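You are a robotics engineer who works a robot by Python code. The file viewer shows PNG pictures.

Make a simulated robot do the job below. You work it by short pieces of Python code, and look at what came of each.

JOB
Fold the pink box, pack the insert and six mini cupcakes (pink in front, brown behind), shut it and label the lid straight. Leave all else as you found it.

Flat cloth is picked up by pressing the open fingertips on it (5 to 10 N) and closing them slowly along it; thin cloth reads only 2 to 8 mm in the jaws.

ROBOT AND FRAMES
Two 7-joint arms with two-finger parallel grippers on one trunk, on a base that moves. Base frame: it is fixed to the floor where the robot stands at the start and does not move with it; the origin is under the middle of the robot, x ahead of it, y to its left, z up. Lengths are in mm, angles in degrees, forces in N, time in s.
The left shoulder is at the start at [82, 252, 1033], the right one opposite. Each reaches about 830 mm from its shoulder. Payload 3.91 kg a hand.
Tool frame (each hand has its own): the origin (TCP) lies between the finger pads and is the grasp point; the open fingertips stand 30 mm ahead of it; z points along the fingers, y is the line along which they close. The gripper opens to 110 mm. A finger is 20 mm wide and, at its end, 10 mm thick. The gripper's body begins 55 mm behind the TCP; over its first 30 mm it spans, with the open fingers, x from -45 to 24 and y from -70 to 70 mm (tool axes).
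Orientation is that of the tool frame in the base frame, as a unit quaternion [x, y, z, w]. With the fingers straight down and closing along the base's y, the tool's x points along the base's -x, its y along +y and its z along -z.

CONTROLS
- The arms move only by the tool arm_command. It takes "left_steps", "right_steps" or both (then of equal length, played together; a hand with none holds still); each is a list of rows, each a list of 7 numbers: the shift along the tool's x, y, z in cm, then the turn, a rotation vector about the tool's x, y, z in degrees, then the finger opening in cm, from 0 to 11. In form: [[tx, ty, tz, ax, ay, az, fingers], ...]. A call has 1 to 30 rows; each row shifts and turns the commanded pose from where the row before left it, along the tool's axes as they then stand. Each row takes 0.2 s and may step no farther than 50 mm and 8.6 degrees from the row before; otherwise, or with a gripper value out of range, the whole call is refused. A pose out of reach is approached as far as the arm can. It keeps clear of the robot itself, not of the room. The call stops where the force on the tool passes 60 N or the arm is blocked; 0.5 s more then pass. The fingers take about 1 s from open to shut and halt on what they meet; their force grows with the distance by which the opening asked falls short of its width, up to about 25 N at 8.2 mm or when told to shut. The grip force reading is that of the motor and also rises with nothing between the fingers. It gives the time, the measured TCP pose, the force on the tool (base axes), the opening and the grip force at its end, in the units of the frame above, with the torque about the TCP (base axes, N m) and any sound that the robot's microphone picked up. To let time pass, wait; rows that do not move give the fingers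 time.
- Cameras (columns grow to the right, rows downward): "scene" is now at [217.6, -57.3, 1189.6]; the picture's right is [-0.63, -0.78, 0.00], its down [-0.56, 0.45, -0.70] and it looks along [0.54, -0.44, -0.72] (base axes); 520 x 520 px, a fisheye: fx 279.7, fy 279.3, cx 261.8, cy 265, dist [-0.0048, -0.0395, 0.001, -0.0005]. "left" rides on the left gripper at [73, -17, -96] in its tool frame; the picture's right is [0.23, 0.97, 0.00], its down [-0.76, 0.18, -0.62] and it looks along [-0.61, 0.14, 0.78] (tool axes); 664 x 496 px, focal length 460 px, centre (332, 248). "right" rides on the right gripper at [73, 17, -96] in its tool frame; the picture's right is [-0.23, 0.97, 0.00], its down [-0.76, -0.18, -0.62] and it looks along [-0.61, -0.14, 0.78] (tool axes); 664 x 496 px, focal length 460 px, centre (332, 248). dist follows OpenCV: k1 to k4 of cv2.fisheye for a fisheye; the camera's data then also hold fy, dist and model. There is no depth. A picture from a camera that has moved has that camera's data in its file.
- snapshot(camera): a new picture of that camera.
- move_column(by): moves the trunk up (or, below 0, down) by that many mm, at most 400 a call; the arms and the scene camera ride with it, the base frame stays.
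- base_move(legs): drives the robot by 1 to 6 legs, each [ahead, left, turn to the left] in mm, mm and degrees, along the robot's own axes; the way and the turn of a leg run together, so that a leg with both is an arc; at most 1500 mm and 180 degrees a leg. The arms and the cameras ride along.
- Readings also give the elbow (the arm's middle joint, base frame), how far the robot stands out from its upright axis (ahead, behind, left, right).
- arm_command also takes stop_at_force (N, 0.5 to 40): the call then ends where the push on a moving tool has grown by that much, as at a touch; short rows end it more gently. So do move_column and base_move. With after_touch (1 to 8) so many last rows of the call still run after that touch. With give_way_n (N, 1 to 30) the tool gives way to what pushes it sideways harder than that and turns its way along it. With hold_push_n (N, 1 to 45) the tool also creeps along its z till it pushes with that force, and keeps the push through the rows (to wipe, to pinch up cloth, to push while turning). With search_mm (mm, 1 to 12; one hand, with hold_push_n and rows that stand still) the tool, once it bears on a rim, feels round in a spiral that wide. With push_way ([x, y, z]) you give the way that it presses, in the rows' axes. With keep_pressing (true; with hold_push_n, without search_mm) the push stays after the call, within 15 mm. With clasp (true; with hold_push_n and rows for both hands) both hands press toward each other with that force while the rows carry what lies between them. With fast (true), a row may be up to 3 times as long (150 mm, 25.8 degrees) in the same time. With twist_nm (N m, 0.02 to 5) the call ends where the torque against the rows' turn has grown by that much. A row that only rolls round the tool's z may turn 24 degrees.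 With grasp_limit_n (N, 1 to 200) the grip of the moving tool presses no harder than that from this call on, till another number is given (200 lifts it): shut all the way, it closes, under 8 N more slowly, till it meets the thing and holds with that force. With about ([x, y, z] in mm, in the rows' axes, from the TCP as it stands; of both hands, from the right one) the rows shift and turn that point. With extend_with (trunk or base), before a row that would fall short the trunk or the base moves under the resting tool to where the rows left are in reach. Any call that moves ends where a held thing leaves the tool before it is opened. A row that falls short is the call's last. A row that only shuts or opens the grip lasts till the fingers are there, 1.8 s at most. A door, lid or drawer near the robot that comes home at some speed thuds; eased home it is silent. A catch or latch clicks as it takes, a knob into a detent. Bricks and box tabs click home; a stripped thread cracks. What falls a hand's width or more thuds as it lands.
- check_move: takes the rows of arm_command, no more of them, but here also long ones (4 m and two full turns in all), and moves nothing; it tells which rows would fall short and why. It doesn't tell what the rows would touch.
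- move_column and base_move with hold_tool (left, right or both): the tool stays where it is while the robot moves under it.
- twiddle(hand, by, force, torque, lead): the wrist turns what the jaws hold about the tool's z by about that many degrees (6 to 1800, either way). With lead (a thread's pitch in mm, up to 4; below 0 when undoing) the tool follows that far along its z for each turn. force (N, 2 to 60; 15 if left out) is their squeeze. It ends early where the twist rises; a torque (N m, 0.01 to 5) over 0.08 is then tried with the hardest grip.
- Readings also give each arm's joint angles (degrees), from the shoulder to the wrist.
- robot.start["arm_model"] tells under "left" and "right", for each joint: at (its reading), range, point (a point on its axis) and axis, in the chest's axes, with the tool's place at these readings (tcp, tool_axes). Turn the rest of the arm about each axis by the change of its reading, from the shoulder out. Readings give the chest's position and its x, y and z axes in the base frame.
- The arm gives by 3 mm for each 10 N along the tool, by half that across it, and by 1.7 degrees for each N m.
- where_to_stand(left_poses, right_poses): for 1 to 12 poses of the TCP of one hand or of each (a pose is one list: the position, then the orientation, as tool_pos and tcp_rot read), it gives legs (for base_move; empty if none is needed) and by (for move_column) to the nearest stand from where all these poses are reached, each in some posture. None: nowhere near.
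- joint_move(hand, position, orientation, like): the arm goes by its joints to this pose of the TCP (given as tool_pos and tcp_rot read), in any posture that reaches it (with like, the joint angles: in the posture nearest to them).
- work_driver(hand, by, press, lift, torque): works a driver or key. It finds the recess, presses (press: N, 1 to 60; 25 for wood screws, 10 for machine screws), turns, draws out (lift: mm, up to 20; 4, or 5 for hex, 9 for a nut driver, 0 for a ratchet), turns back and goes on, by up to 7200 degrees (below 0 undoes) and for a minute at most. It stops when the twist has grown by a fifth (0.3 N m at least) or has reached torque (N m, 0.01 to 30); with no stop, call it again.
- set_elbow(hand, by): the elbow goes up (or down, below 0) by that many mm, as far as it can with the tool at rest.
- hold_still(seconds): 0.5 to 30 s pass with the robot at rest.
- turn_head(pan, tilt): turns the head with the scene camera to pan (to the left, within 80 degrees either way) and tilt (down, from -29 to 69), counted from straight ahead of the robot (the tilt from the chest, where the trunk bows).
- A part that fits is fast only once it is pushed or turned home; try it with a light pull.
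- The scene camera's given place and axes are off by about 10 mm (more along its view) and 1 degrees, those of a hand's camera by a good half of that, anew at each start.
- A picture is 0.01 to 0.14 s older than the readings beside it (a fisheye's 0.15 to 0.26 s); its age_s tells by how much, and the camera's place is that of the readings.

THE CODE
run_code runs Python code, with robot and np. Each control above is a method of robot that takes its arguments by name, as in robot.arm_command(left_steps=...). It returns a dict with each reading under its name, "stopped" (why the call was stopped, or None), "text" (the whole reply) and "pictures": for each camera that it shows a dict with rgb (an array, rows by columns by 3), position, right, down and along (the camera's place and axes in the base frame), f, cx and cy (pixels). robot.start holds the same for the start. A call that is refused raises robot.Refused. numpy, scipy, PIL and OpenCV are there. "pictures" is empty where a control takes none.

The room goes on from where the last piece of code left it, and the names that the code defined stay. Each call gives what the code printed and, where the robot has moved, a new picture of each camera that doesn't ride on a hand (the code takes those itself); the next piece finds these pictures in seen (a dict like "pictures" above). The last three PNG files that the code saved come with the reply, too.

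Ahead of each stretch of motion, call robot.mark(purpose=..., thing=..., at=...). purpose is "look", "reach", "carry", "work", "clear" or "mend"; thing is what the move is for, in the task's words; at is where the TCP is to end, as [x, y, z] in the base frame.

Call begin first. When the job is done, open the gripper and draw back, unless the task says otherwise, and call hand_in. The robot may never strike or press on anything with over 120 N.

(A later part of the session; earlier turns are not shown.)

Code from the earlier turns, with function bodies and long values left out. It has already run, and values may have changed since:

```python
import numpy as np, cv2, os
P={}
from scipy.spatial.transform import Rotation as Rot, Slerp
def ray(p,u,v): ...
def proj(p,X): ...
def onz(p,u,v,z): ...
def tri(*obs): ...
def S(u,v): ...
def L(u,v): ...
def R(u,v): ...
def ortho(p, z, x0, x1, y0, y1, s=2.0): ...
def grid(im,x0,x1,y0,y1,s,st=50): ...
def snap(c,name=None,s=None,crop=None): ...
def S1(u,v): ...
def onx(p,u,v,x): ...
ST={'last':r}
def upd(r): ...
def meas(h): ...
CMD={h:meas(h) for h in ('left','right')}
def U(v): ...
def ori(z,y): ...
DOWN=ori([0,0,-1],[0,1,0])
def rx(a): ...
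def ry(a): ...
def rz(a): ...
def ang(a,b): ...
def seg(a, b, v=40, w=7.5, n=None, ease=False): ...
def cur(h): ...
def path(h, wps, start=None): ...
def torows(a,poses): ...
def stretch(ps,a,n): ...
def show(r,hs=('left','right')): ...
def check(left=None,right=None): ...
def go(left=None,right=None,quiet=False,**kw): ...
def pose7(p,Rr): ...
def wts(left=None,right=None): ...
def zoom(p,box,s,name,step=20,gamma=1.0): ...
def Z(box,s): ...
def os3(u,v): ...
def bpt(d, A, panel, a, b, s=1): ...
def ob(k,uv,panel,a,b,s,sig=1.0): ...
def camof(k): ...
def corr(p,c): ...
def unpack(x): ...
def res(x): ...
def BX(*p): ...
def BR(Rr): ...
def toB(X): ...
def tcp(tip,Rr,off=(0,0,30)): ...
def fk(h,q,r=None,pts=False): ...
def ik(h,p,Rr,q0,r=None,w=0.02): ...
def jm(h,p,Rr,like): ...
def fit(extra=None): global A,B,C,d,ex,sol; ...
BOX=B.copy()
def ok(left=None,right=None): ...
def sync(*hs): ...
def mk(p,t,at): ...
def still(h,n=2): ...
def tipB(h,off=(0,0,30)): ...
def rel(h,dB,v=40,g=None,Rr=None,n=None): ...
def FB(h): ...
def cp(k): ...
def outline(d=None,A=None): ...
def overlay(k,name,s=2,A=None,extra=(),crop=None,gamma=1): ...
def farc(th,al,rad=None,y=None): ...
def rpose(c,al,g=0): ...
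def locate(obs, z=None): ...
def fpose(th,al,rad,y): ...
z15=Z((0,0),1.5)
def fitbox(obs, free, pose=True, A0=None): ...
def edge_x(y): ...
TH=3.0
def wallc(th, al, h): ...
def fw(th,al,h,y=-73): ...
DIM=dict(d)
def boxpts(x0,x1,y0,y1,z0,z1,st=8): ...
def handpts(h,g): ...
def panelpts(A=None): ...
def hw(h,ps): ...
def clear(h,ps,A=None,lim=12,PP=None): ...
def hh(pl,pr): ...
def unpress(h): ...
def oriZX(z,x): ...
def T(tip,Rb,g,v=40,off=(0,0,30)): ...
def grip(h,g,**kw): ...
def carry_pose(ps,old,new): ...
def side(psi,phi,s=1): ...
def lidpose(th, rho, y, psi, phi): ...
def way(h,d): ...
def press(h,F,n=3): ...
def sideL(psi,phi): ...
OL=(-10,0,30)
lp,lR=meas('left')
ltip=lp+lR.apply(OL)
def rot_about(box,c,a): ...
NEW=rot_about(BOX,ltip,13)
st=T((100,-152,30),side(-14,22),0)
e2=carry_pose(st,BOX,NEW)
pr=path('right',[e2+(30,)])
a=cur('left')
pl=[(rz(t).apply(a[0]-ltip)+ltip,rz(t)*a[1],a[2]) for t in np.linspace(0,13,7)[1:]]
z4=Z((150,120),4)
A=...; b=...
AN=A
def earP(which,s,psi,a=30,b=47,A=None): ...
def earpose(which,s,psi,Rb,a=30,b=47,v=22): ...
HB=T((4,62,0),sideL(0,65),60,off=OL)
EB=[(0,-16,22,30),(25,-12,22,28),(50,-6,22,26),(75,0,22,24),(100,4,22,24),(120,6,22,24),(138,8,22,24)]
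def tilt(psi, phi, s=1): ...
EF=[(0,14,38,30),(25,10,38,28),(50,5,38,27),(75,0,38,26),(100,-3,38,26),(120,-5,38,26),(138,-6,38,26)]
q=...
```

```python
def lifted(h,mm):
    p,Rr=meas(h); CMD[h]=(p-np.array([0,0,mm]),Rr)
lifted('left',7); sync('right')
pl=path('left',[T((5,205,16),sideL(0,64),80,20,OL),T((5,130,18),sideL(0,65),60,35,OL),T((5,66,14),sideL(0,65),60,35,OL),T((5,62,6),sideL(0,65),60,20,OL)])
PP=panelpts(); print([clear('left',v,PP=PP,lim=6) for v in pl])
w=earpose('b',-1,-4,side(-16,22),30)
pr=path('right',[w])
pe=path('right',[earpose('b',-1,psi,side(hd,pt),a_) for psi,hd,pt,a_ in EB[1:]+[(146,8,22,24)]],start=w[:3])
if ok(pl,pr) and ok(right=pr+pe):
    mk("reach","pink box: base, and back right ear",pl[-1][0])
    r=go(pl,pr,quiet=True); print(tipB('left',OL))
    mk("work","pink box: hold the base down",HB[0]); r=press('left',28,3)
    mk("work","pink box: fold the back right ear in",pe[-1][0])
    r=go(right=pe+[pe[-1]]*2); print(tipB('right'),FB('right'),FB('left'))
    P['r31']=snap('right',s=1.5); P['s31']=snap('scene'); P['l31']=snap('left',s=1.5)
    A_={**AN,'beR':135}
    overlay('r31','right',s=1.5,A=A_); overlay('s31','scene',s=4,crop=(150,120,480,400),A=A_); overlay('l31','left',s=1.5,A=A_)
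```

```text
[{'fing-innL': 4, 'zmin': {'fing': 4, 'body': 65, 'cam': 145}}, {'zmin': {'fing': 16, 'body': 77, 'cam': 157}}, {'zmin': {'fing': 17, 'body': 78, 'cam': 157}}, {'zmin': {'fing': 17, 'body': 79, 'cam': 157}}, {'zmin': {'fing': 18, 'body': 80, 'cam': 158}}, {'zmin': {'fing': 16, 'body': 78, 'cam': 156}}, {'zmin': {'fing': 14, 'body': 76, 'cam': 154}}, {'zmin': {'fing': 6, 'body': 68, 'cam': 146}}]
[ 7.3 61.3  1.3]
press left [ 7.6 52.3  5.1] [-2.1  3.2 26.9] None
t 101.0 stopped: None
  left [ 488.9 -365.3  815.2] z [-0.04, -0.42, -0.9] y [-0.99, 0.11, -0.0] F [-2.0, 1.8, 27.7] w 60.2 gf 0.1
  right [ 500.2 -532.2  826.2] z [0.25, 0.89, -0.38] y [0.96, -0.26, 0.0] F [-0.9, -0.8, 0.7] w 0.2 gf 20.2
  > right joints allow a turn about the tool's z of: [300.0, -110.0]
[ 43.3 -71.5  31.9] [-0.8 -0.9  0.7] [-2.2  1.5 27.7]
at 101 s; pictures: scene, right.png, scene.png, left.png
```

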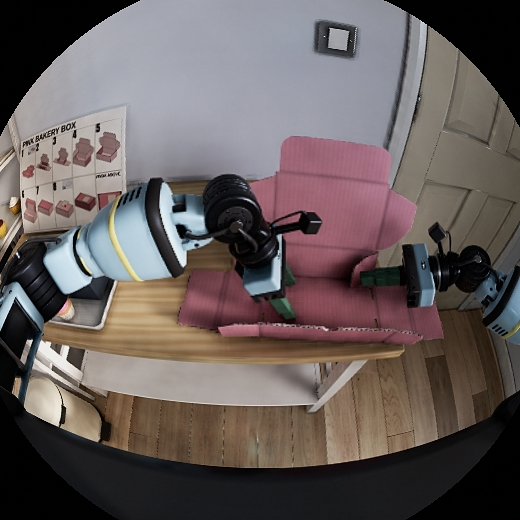

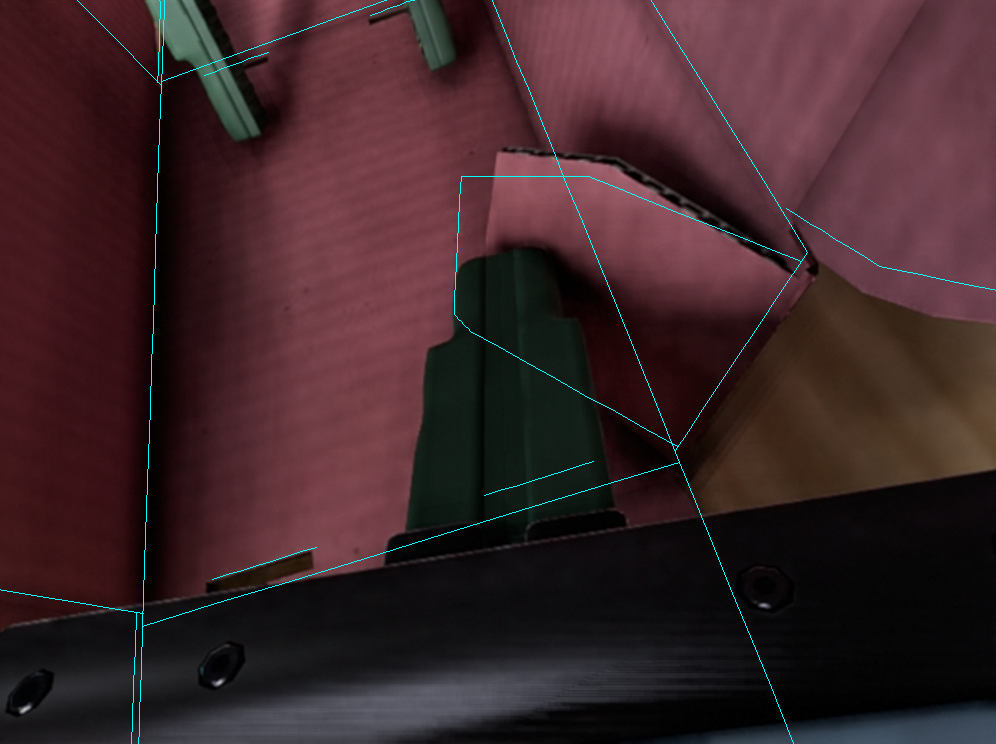

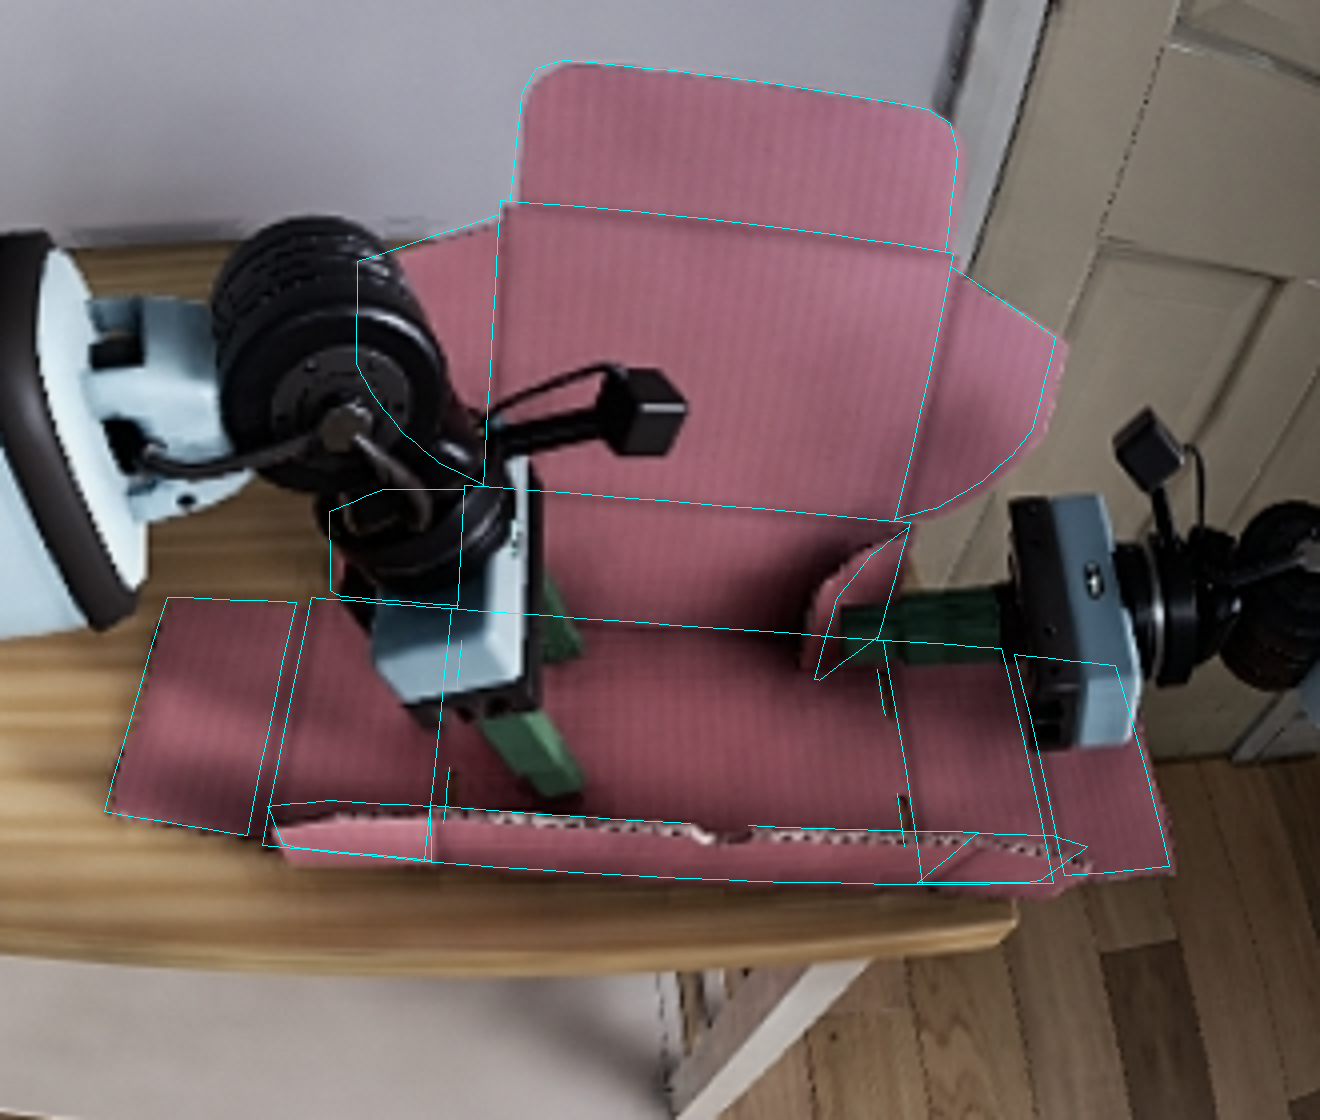

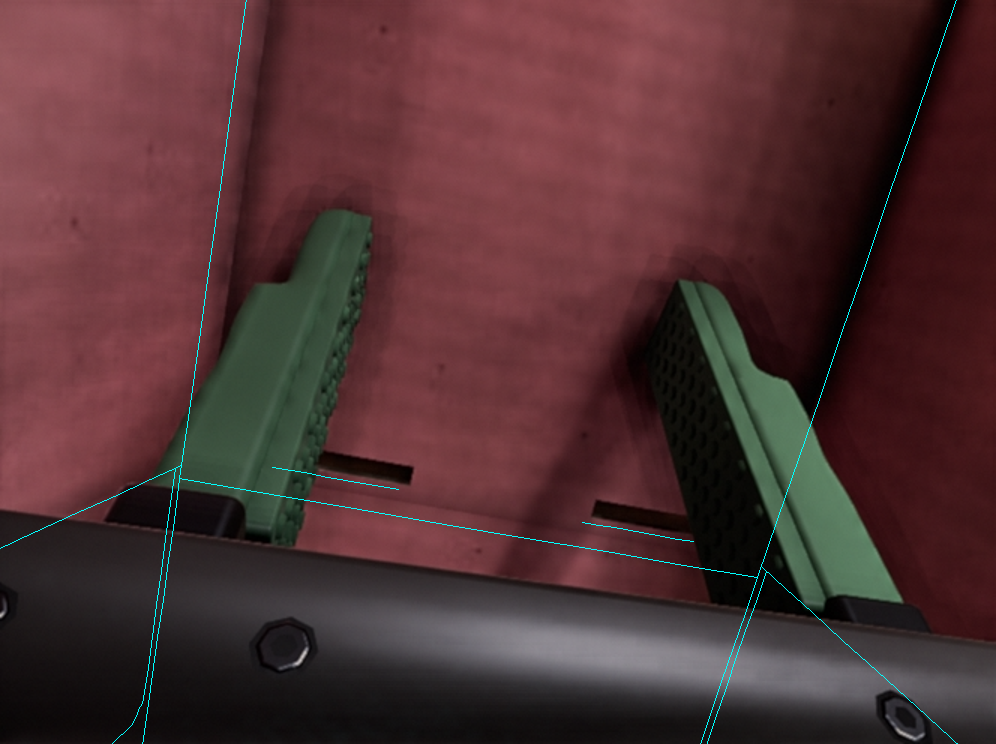

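```python
b,A=fitbox([('l31',z15(412,476),'base','sa-sl','sy',1),('l31',z15(595,509),'base','-sa+sl','sy',1),('s31',z4(1175,871),'inn','-Di1','Hi',-1),('s31',z4(111,812),'inn','-Di1','Hi',1),('r31',z15(208,587),'base','-sa-sl','sy',-1),('r31',z15(313,559),'base','-sa+sl','sy',-1),
  ('r31',z15(812,272),'back','Hb','We',-1),('s31',z4(504,205),'lid','Ld','Lw',1),('s31',z4(955,256),'lid','Ld','Lw',-1),('r31',z15(505,149),'be','Ee','E',-1),('s31',z4(697,826),'front','Hf','nw',1)],['back','beR','front'],A0={**AN,'beR':145})
BOX[[0,1,3]]=b; AN=A
w1=earpose('b',-1,160,side(14,22),24,46)
back=[earpose('b',-1,128,side(8,22),24,46,30),earpose('b',-1,95,side(4,24),24,46,30),T((18,-150,36),side(2,26),0,35)]
Rf=tilt(14,38)
tr=[T((-25,-188,42),Slerp([0,1],Rot.concatenate([side(2,26),Rf]))(0.45),0),T((-92,-190,36),Rf,0),earpose('f',-1,-7,Rf,30)]
pf=[earpose('f',-1,psi,tilt(hd,pt),a_) for psi,hd,pt,a_ in EF[1:]+[(150,-10,38,26),(160,-14,38,26)]]
p1=path('right',[w1]); p1+=[p1[-1]]*2
p2=path('right',back+tr,start=p1[-1]); p3=path('right',pf,start=p2[-1])
PP=panelpts({**AN,'beR':85}); print([clear('right',v,PP=PP,lim=7) for v in p2[4:]]); print(min(hh(cur('left'),v) for v in p2+p3))
print(len(p1),len(p2),len(p3),ok(right=p1+p2+p3))
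```

```text
pose [ 471.4 -431.9   -7. ] {'back': 71.7, 'beR': 148.6, 'front': 82.7} res [-1.5  1.7 -0.4  1.6 -0.  -0.6 -0.2  1.3 -0.4  4.6 -0.7  1.7 -0.2 -1.8
  0.9 -0.6  0.8 -0.3  0.8  1.7  0.5 -0. ]
[{'zmin': {'fing': 27, 'body': 29, 'cam': 144}}, {'zmin': {'fing': 27, 'body': 27, 'cam': 147}}, {'zmin': {'fing': 28, 'body': 25, 'cam': 149}}, {'zmin': {'fing': 28, 'body': 23, 'cam': 152}}, {'zmin': {'fing': 29, 'body': 23, 'cam': 153}}, {'zmin': {'fing': 30, 'body': 23, 'cam': 153}}, {'zmin': {'fing': 29, 'body': 22, 'cam': 149}}, {'zmin': {'fing': 29, 'body': 22, 'cam': 144}}, {'zmin': {'fing': 28, 'body': 22, 'cam': 139}}, {'zmin': {'fing': 28, 'body': 24, 'cam': 133}}, {'zmin': {'fing': 28, 'body': 26, 'cam': 124}}, {'zmin': {'fing': 28, 'body': 29, 'cam': 114}}, {'zmin': {'fing': 28, 'body': 33, 'cam': 104}}, {'zmin': {'fing': 24, 'body': 29, 'cam': 99}}, {'zmin': {'fing': 19, 'body': 24, 'cam': 95}}]
95
3 19 12 True
at 101 s; pictures: scene
```

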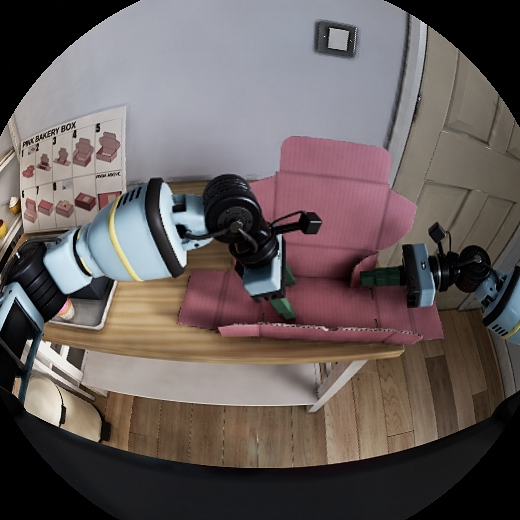

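```python
mk("work","pink box: fold the back right ear in",p1[-1][0])
r=go(right=p1,quiet=True); print(tipB('right'),FB('right'))
P['r32']=snap('right',name='a',s=1.2)
mk("reach","pink box: front right ear",p2[-1][0])
r=go(right=p2); print(tipB('right'),FB('right'))
P['r33']=snap('right',s=1.5); P['s33']=snap('scene')
A_={**AN,'beR':80}
overlay('r33','right',s=1.5,A=A_); overlay('s33','scene',s=4,crop=(150,120,480,400),A=A_); overlay('r32','a',s=1.5,A={**AN,'beR':160})
```

```text
[ 51.2 -65.1  30.3] [-0.9 -0.2  0.8]
t 105.9 stopped: None
  left [ 488.9 -365.4  815.2] z [-0.04, -0.43, -0.9] y [-0.99, 0.1, -0.0] F [-1.7, 2.5, 27.9] w 60.2 gf 0.1
  right [ 353.5 -593.1  829.9] z [0.28, 0.74, -0.61] y [0.22, 0.57, 0.79] F [-0.2, 0.5, -0.6] w 0.2 gf 19.9
  > right joints allow a turn about the tool's z of: [360.0, -20.0]
[ -91.6 -151.5   28.5] [-0.3  0.5 -0.6]
at 106 s; pictures: scene, right.png, scene.png, a.png
```

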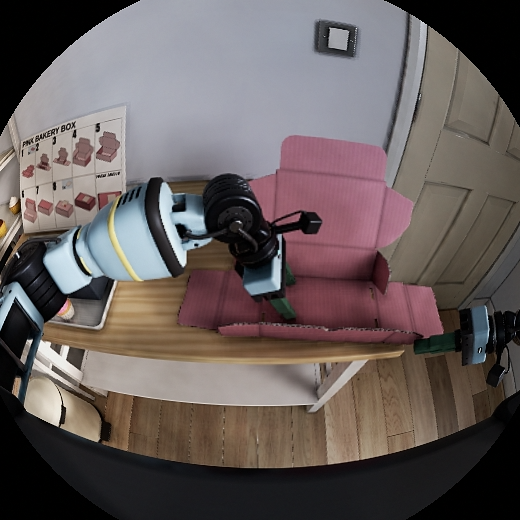

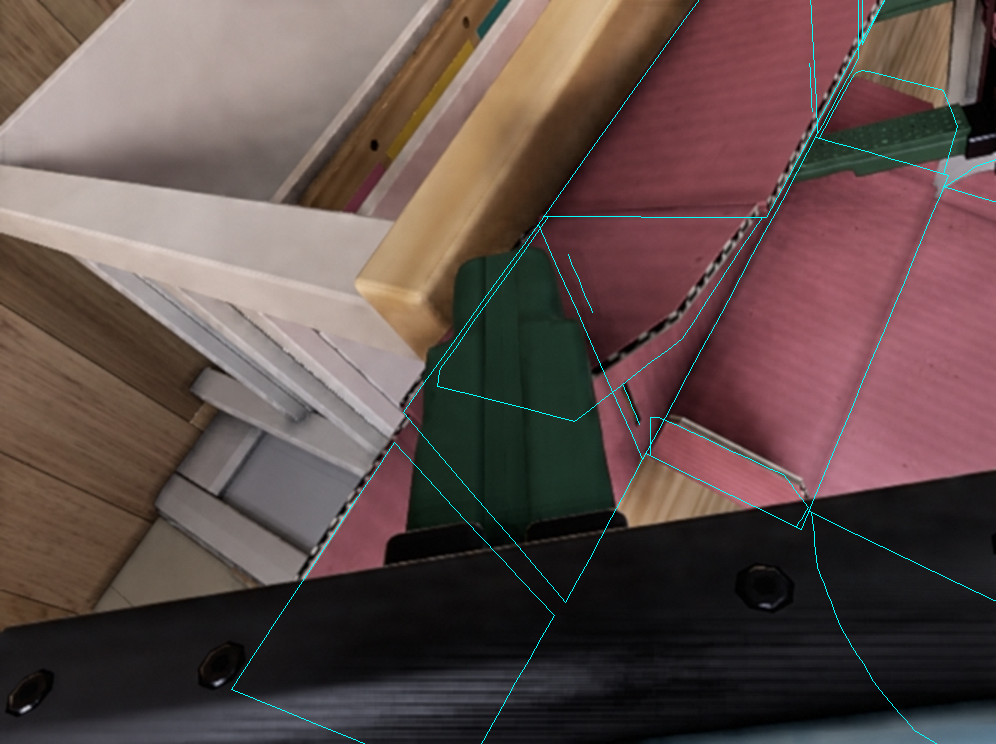

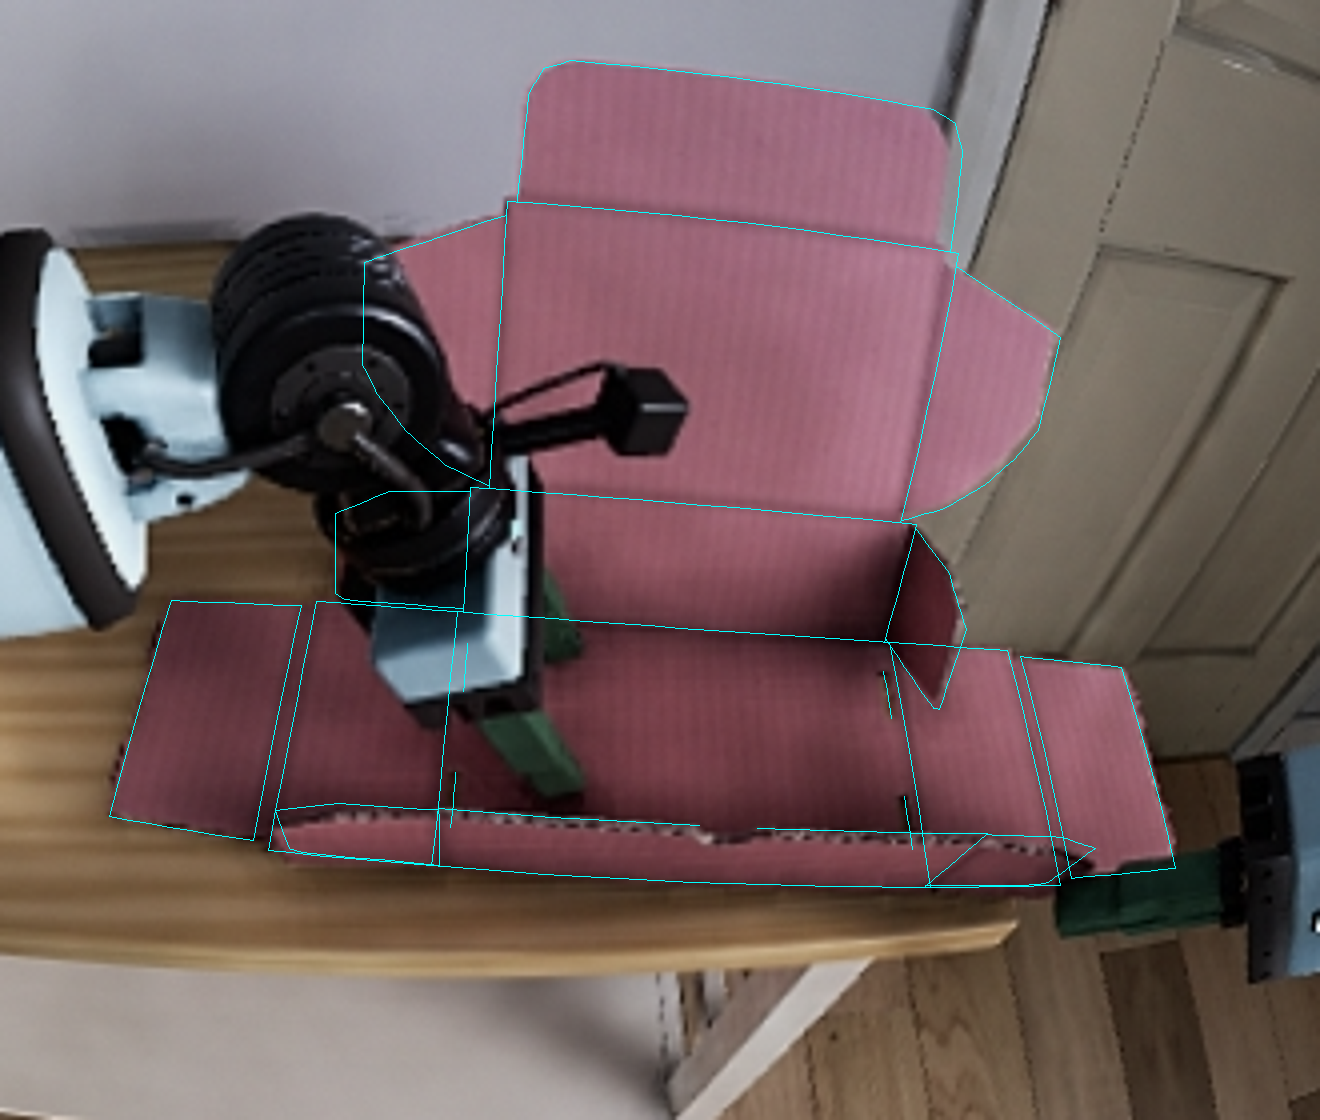

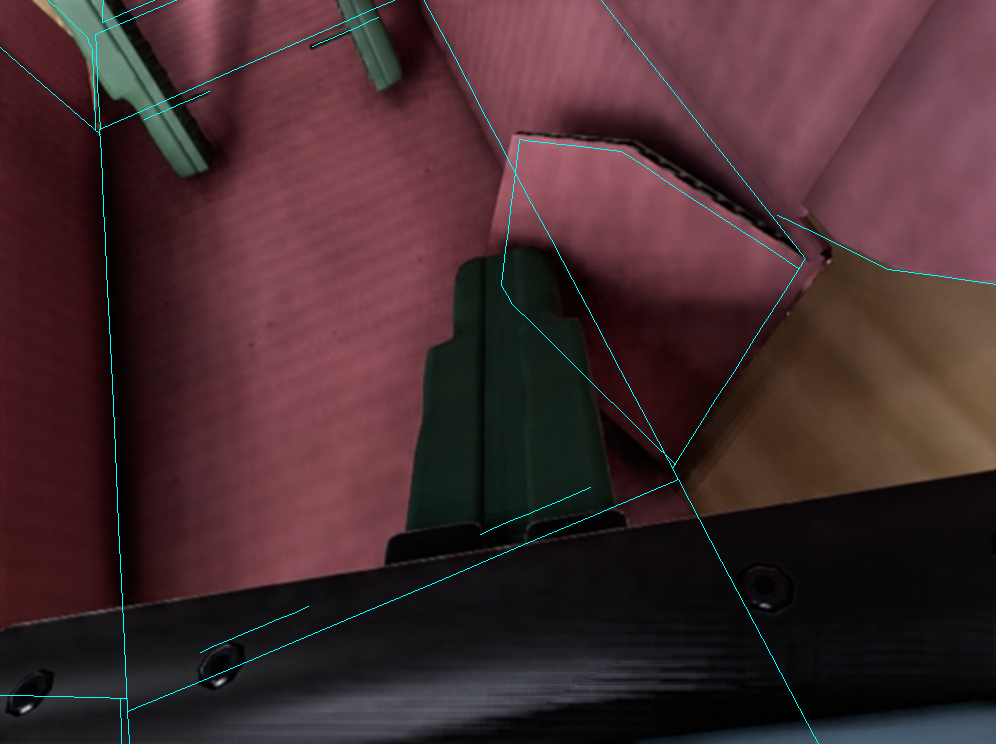

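```python
def sidepose(s,th,ga,phi,b=43,g=0,v=26,x=0,hd=0):
    # closed tips on the outer face of the inner wall; s: side of the box (+1 left)
    n_='L' if s>0 else 'R'; A_={**AN,'out'+n_:th,'str'+n_:ga/2,'inn'+n_:ga/2}
    Pp=bpt(DIM,A_,'inn',x,b,s); t=np.radians(th+ga); m=np.array([0,-s*np.sin(t),np.cos(t)]); Rb=tilt(hd,phi,-s)
    sup=max([m@Rb.apply([0,j,k]) for j,k in((-5,0),(5,0),(-10,-5),(10,-5))])
    return T(Pp-(TH+sup)*m,Rb,g,v),A_
mk("work","pink box: fold the front right ear in",p3[-1][0])
if ok(right=p3):
    r=go(right=p3+[p3[-1]]*2); print(tipB('right'),FB('right'))
    P['r34']=snap('right',s=1.5); overlay('r34','right',s=1.5,A={**AN,'beR':82,'feR':158})
ret=[earpose('f',-1,128,tilt(-6,38),26,46,30),earpose('f',-1,95,tilt(-3,36),26,46,30),T((-8,-160,38),tilt(0,34),0),T((0,-268,26),tilt(0,28),0),T((0,-272,-20),tilt(0,24),0,30),T((0,-226,-31),tilt(0,24),0,30)]
SWR=[(8,0,24,43),(22,0,24,43),(36,0,26,43),(50,0,27,43),(64,0,28,43),(78,0,30,43),(90,2,32,43),(92,18,40,44),(92,36,50,45),(92,54,61,45),(92,70,72,45),(92,84,82,45)]
p4=path('right',ret); p5=path('right',[sidepose(-1,*w)[0] for w in SWR],start=p4[-1])
AN.update(beR=82,feR=82)
PP=panelpts(); print([clear('right',v,PP=PP,lim=7) for v in p4[3:]])
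for w in SWR:
    ps,A_=sidepose(-1,*w); print(w,toB(ps[0]+ps[1].apply([0,0,30])),clear('right',ps,A_,lim=7),hh(cur('left'),ps))
print(len(p4),len(p5),ok(right=p4+p5))
```

```text
t 108.8 stopped: None
  left [ 488.9 -365.4  815.2] z [-0.04, -0.43, -0.9] y [-0.99, 0.1, -0.0] F [-2.1, 2.3, 29.0] w 60.2 gf 0.1
  right [ 422.8 -516.2  831.6] z [-0.09, 0.79, -0.61] y [-0.07, 0.61, 0.79] F [-0.3, 0.3, -0.4] w 0.2 gf 19.9
  > right joints allow a turn about the tool's z of: [340.0, -20.0]
[-43.5 -66.6  30.3] [-0.3  0.3 -0.4]
[{'zmin': {'fing': 27, 'body': 26, 'cam': 98}}, {'zmin': {'fing': 30, 'body': 27, 'cam': 99}}, {'zmin': {'fing': 26, 'body': 20, 'cam': 92}}, {'zmin': {'fing': 21, 'body': 12, 'cam': 85}}, {'zmin': {'fing': 17, 'body': 4, 'cam': 77}}, {'zmin': {'fing': -6, 'body': -23, 'cam': 51}}, {'zmin': {'fing': -29, 'body': -49, 'cam': 24}}, {'zmin': {'fing': -35, 'body': -55, 'cam': 19}}, {'fing-innR': 3, 'zmin': {'fing': -40, 'body': -60, 'cam': 13}}]
(8, 0, 24, 43) [  -0.  -227.3    2.6] {'fing-innR': 2, 'zmin': {'fing': -7, 'body': -27, 'cam': 47}} 269
(22, 0, 24, 43) [   0.  -222.9   32.1] {'fing-innR': 3, 'zmin': {'fing': 23, 'body': 3, 'cam': 77}} 258
(36, 0, 26, 43) [  -0.  -211.    59.9] {'fing-innR': 1, 'zmin': {'fing': 51, 'body': 34, 'cam': 108}} 237
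(50, 0, 27, 43) [  -0.  -192.1   84.1] {'fing-innR': 2, 'zmin': {'fing': 75, 'body': 60, 'cam': 134}} 212
(64, 0, 28, 43) [  -0.  -167.4  102.8] {'fing-innR': 2, 'zmin': {'fing': 94, 'body': 81, 'cam': 154}} 183
(78, 0, 30, 43) [   0.  -139.   114.5] {'fing-innR': 2, 'zmin': {'fing': 106, 'body': 96, 'cam': 169}} 153
(90, 2, 32, 43) [  -0.  -112.   118.6] {'fing-innR': 2, 'zmin': {'fing': 110, 'body': 104, 'cam': 177}} 125
(92, 18, 40, 44) [  0.  -93.8 118.2] {'fing-innR': 3, 'zmin': {'fing': 111, 'body': 119, 'cam': 189}} 107
(92, 36, 50, 45) [ -0.  -78.8 112.9] {'fing-innR': 3, 'zmin': {'fing': 106, 'body': 133, 'cam': 197}} 93
(92, 54, 61, 45) [  0.  -66.9 102.5] {'fing-innR': 3, 'zmin': {'fing': 98, 'body': 143, 'cam': 199}} 69
(92, 70, 72, 45) [  0.  -59.6  90.7] {'fing-innR': 3, 'zmin': {'fing': 88, 'body': 150, 'cam': 196}} 36
(92, 84, 82, 45) [  0.  -56.2  79.8] {'fing-innR': 3, 'zmin': {'fing': 78, 'body': 149, 'cam': 189}} 10
12 24 True
at 109 s; pictures: scene, right.png
```

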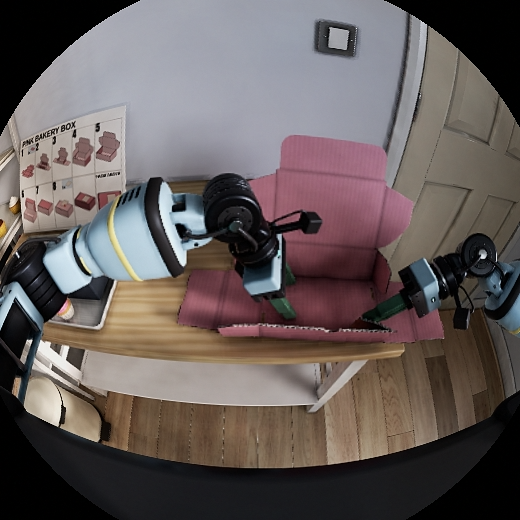

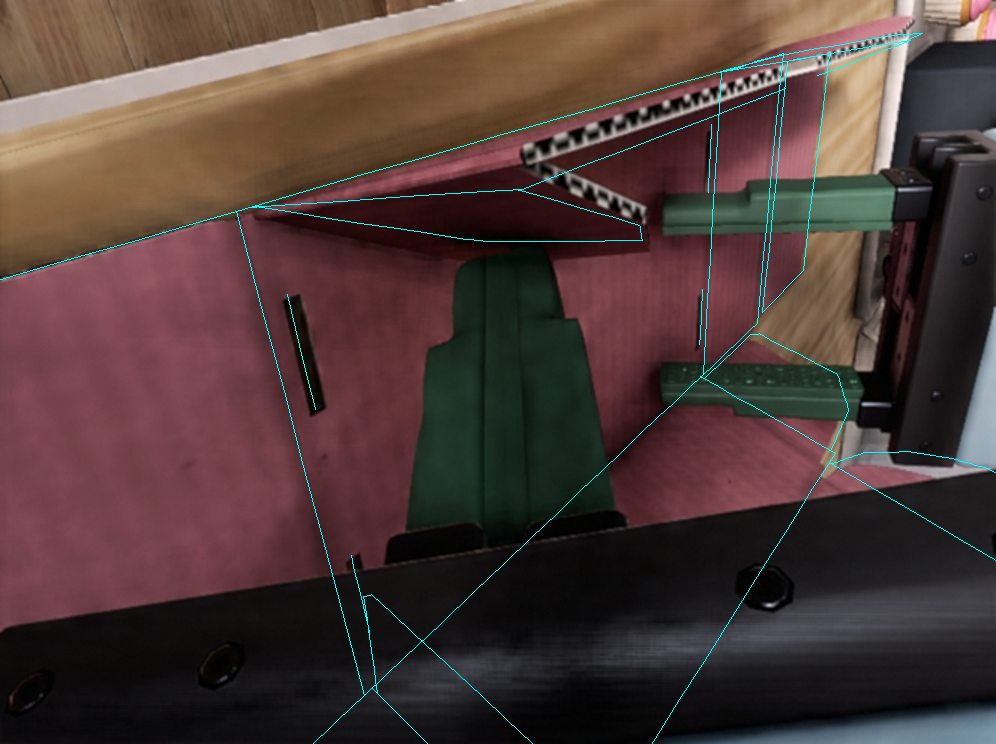

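```python
SWR=[(8,0,24,43),(22,0,24,43),(36,0,26,43),(50,0,27,43),(64,0,28,43),(78,0,30,43),(90,2,32,43)]
p5=path('right',[sidepose(-1,*w)[0] for w in SWR],start=p4[-1])
mk("reach","pink box: under the right side wall",p4[-1][0])
r=go(right=p4,quiet=True); print(tipB('right'),FB('right'),r['stopped'])
P['s35']=snap('scene'); overlay('s35','a',s=4,crop=(190,160,520,440))
mk("work","pink box: raise the right side wall",p5[-1][0])
r=go(right=p5+[p5[-1]]); print(tipB('right'),FB('right'),FB('left'))
P['r36']=snap('right',s=1.5); P['s36']=snap('scene')
A_={**AN,'outR':84,'strR':8,'innR':8,'beR':90,'feR':90}
overlay('r36','right',s=1.5,A=A_); overlay('s36','scene',s=4,crop=(190,120,520,400),A=A_)
```

```text
[   0.4 -225.3  -28.9] [-0.6  0.3  0.2] None
t 115.1 stopped: None
  left [ 489.  -365.4  815.2] z [-0.04, -0.43, -0.9] y [-0.99, 0.1, -0.0] F [-0.9, 1.2, 28.4] w 60.2 gf 0.1
  right [ 454.5 -569.7  915.4] z [0.11, 0.84, -0.53] y [0.07, 0.53, 0.85] F [0.9, -1.5, -0.3] w 0.2 gf 19.7
  > right joints allow a turn about the tool's z of: [320.0, -40.0]
[   0.3 -113.4  116.5] [ 1.1 -1.4 -0.3] [-1.   1.1 28.4]
at 115 s; pictures: scene, a.png, right.png, scene.png
```

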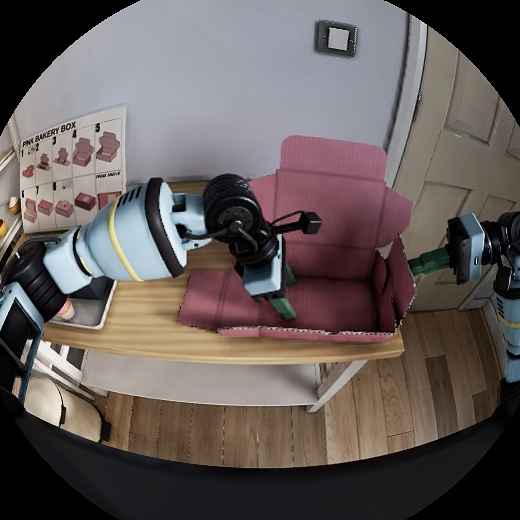

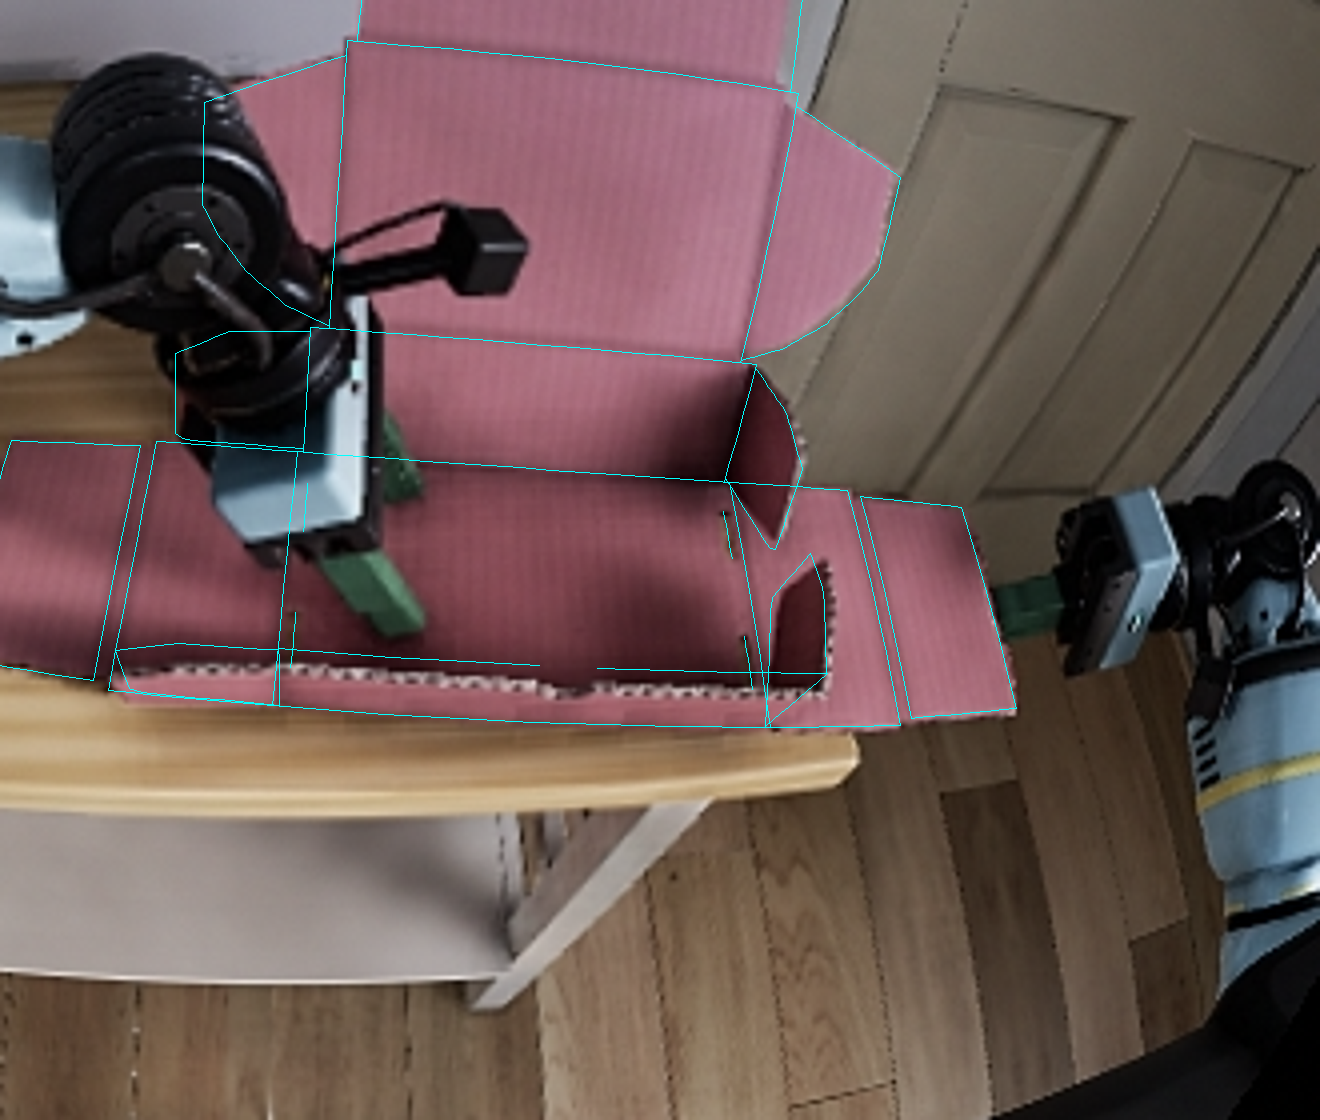

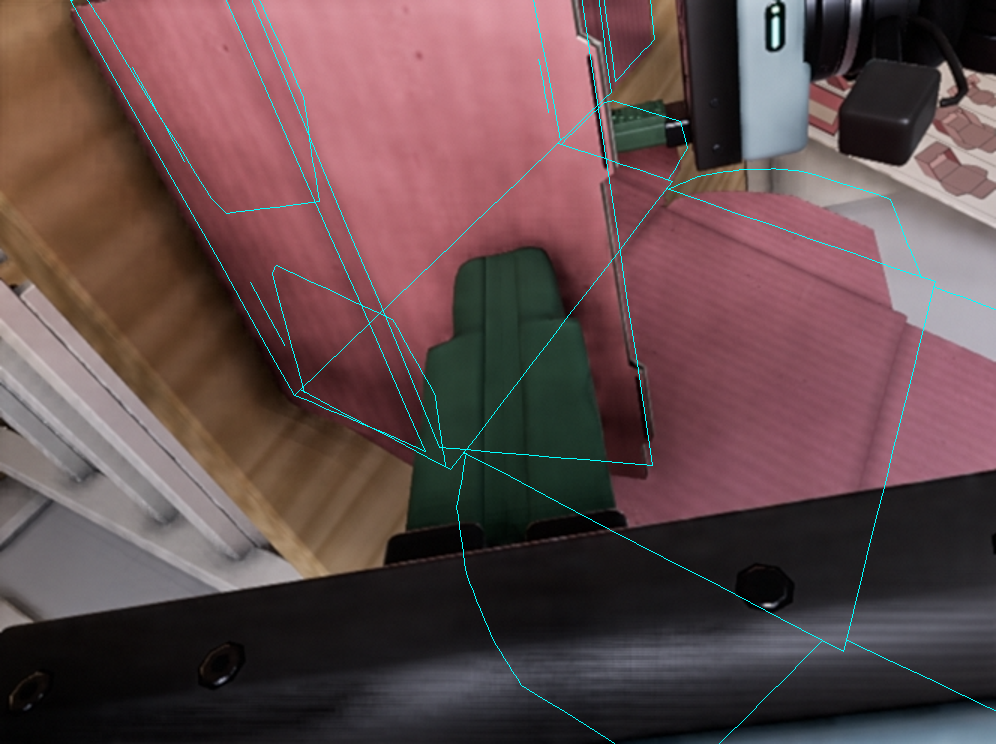

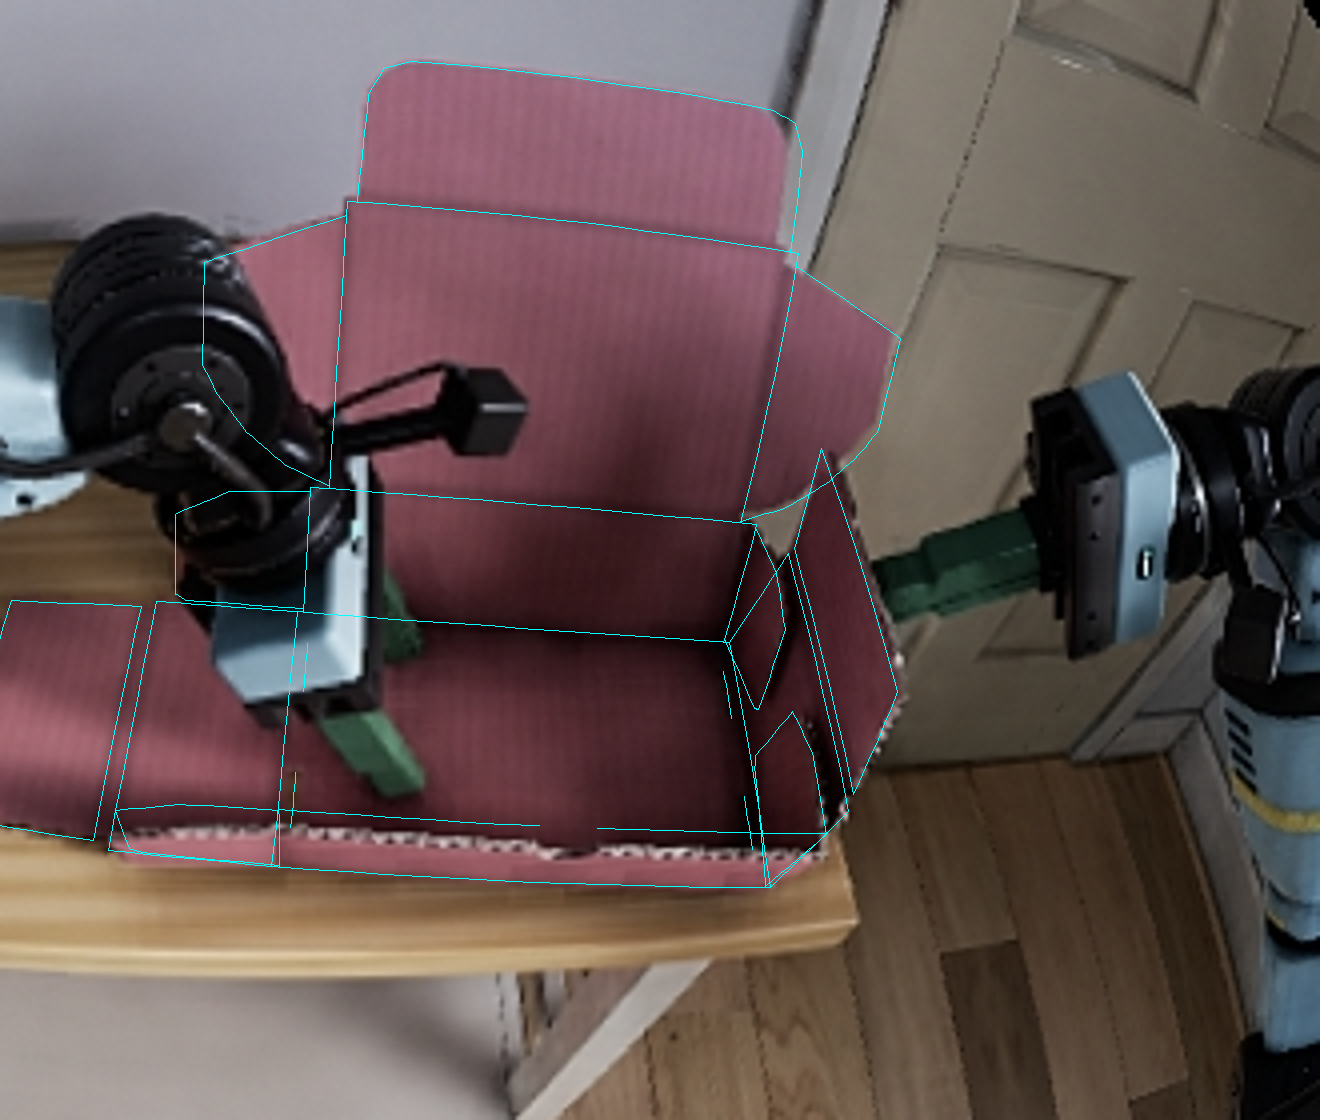

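```python
AN['front']=76
SW2=[(92,18,40,44),(92,36,50,45),(92,54,60,45),(92,70,68,45),(92,86,74,45)]
p6=path('right',[sidepose(-1,*w)[0] for w in SW2])
if ok(right=p6):
    mk("work","pink box: roll the right side wall over the ears",p6[-1][0])
    r=go(right=p6+[p6[-1]]); print(tipB('right'),FB('right'),FB('left'))
    P['r37']=snap('right',s=1.5); P['s37']=snap('scene')
    A_={**AN,'outR':92,'strR':43,'innR':43,'beR':90,'feR':90}
    overlay('r37','a',s=1.5,A=A_); overlay('s37','scene',s=4,crop=(190,120,520,400),A=A_)
```

```text
t 117.3 stopped: None
  left [ 489.  -365.4  815.2] z [-0.05, -0.42, -0.9] y [-0.99, 0.1, 0.0] F [-0.6, 3.0, 28.3] w 60.2 gf 0.2
  right [ 464.  -496.7  894.3] z [0.04, 0.27, -0.96] y [0.12, 0.96, 0.27] F [1.1, -3.1, 5.6] w 0.2 gf 19.8
  > right joints allow a turn about the tool's z of: [280.0, -60.0]
[  0.8 -57.2  82.4] [ 1.5 -2.9  5.6] [-1.   2.9 28.3]
at 117 s; pictures: scene, right.png, a.png, scene.png
```

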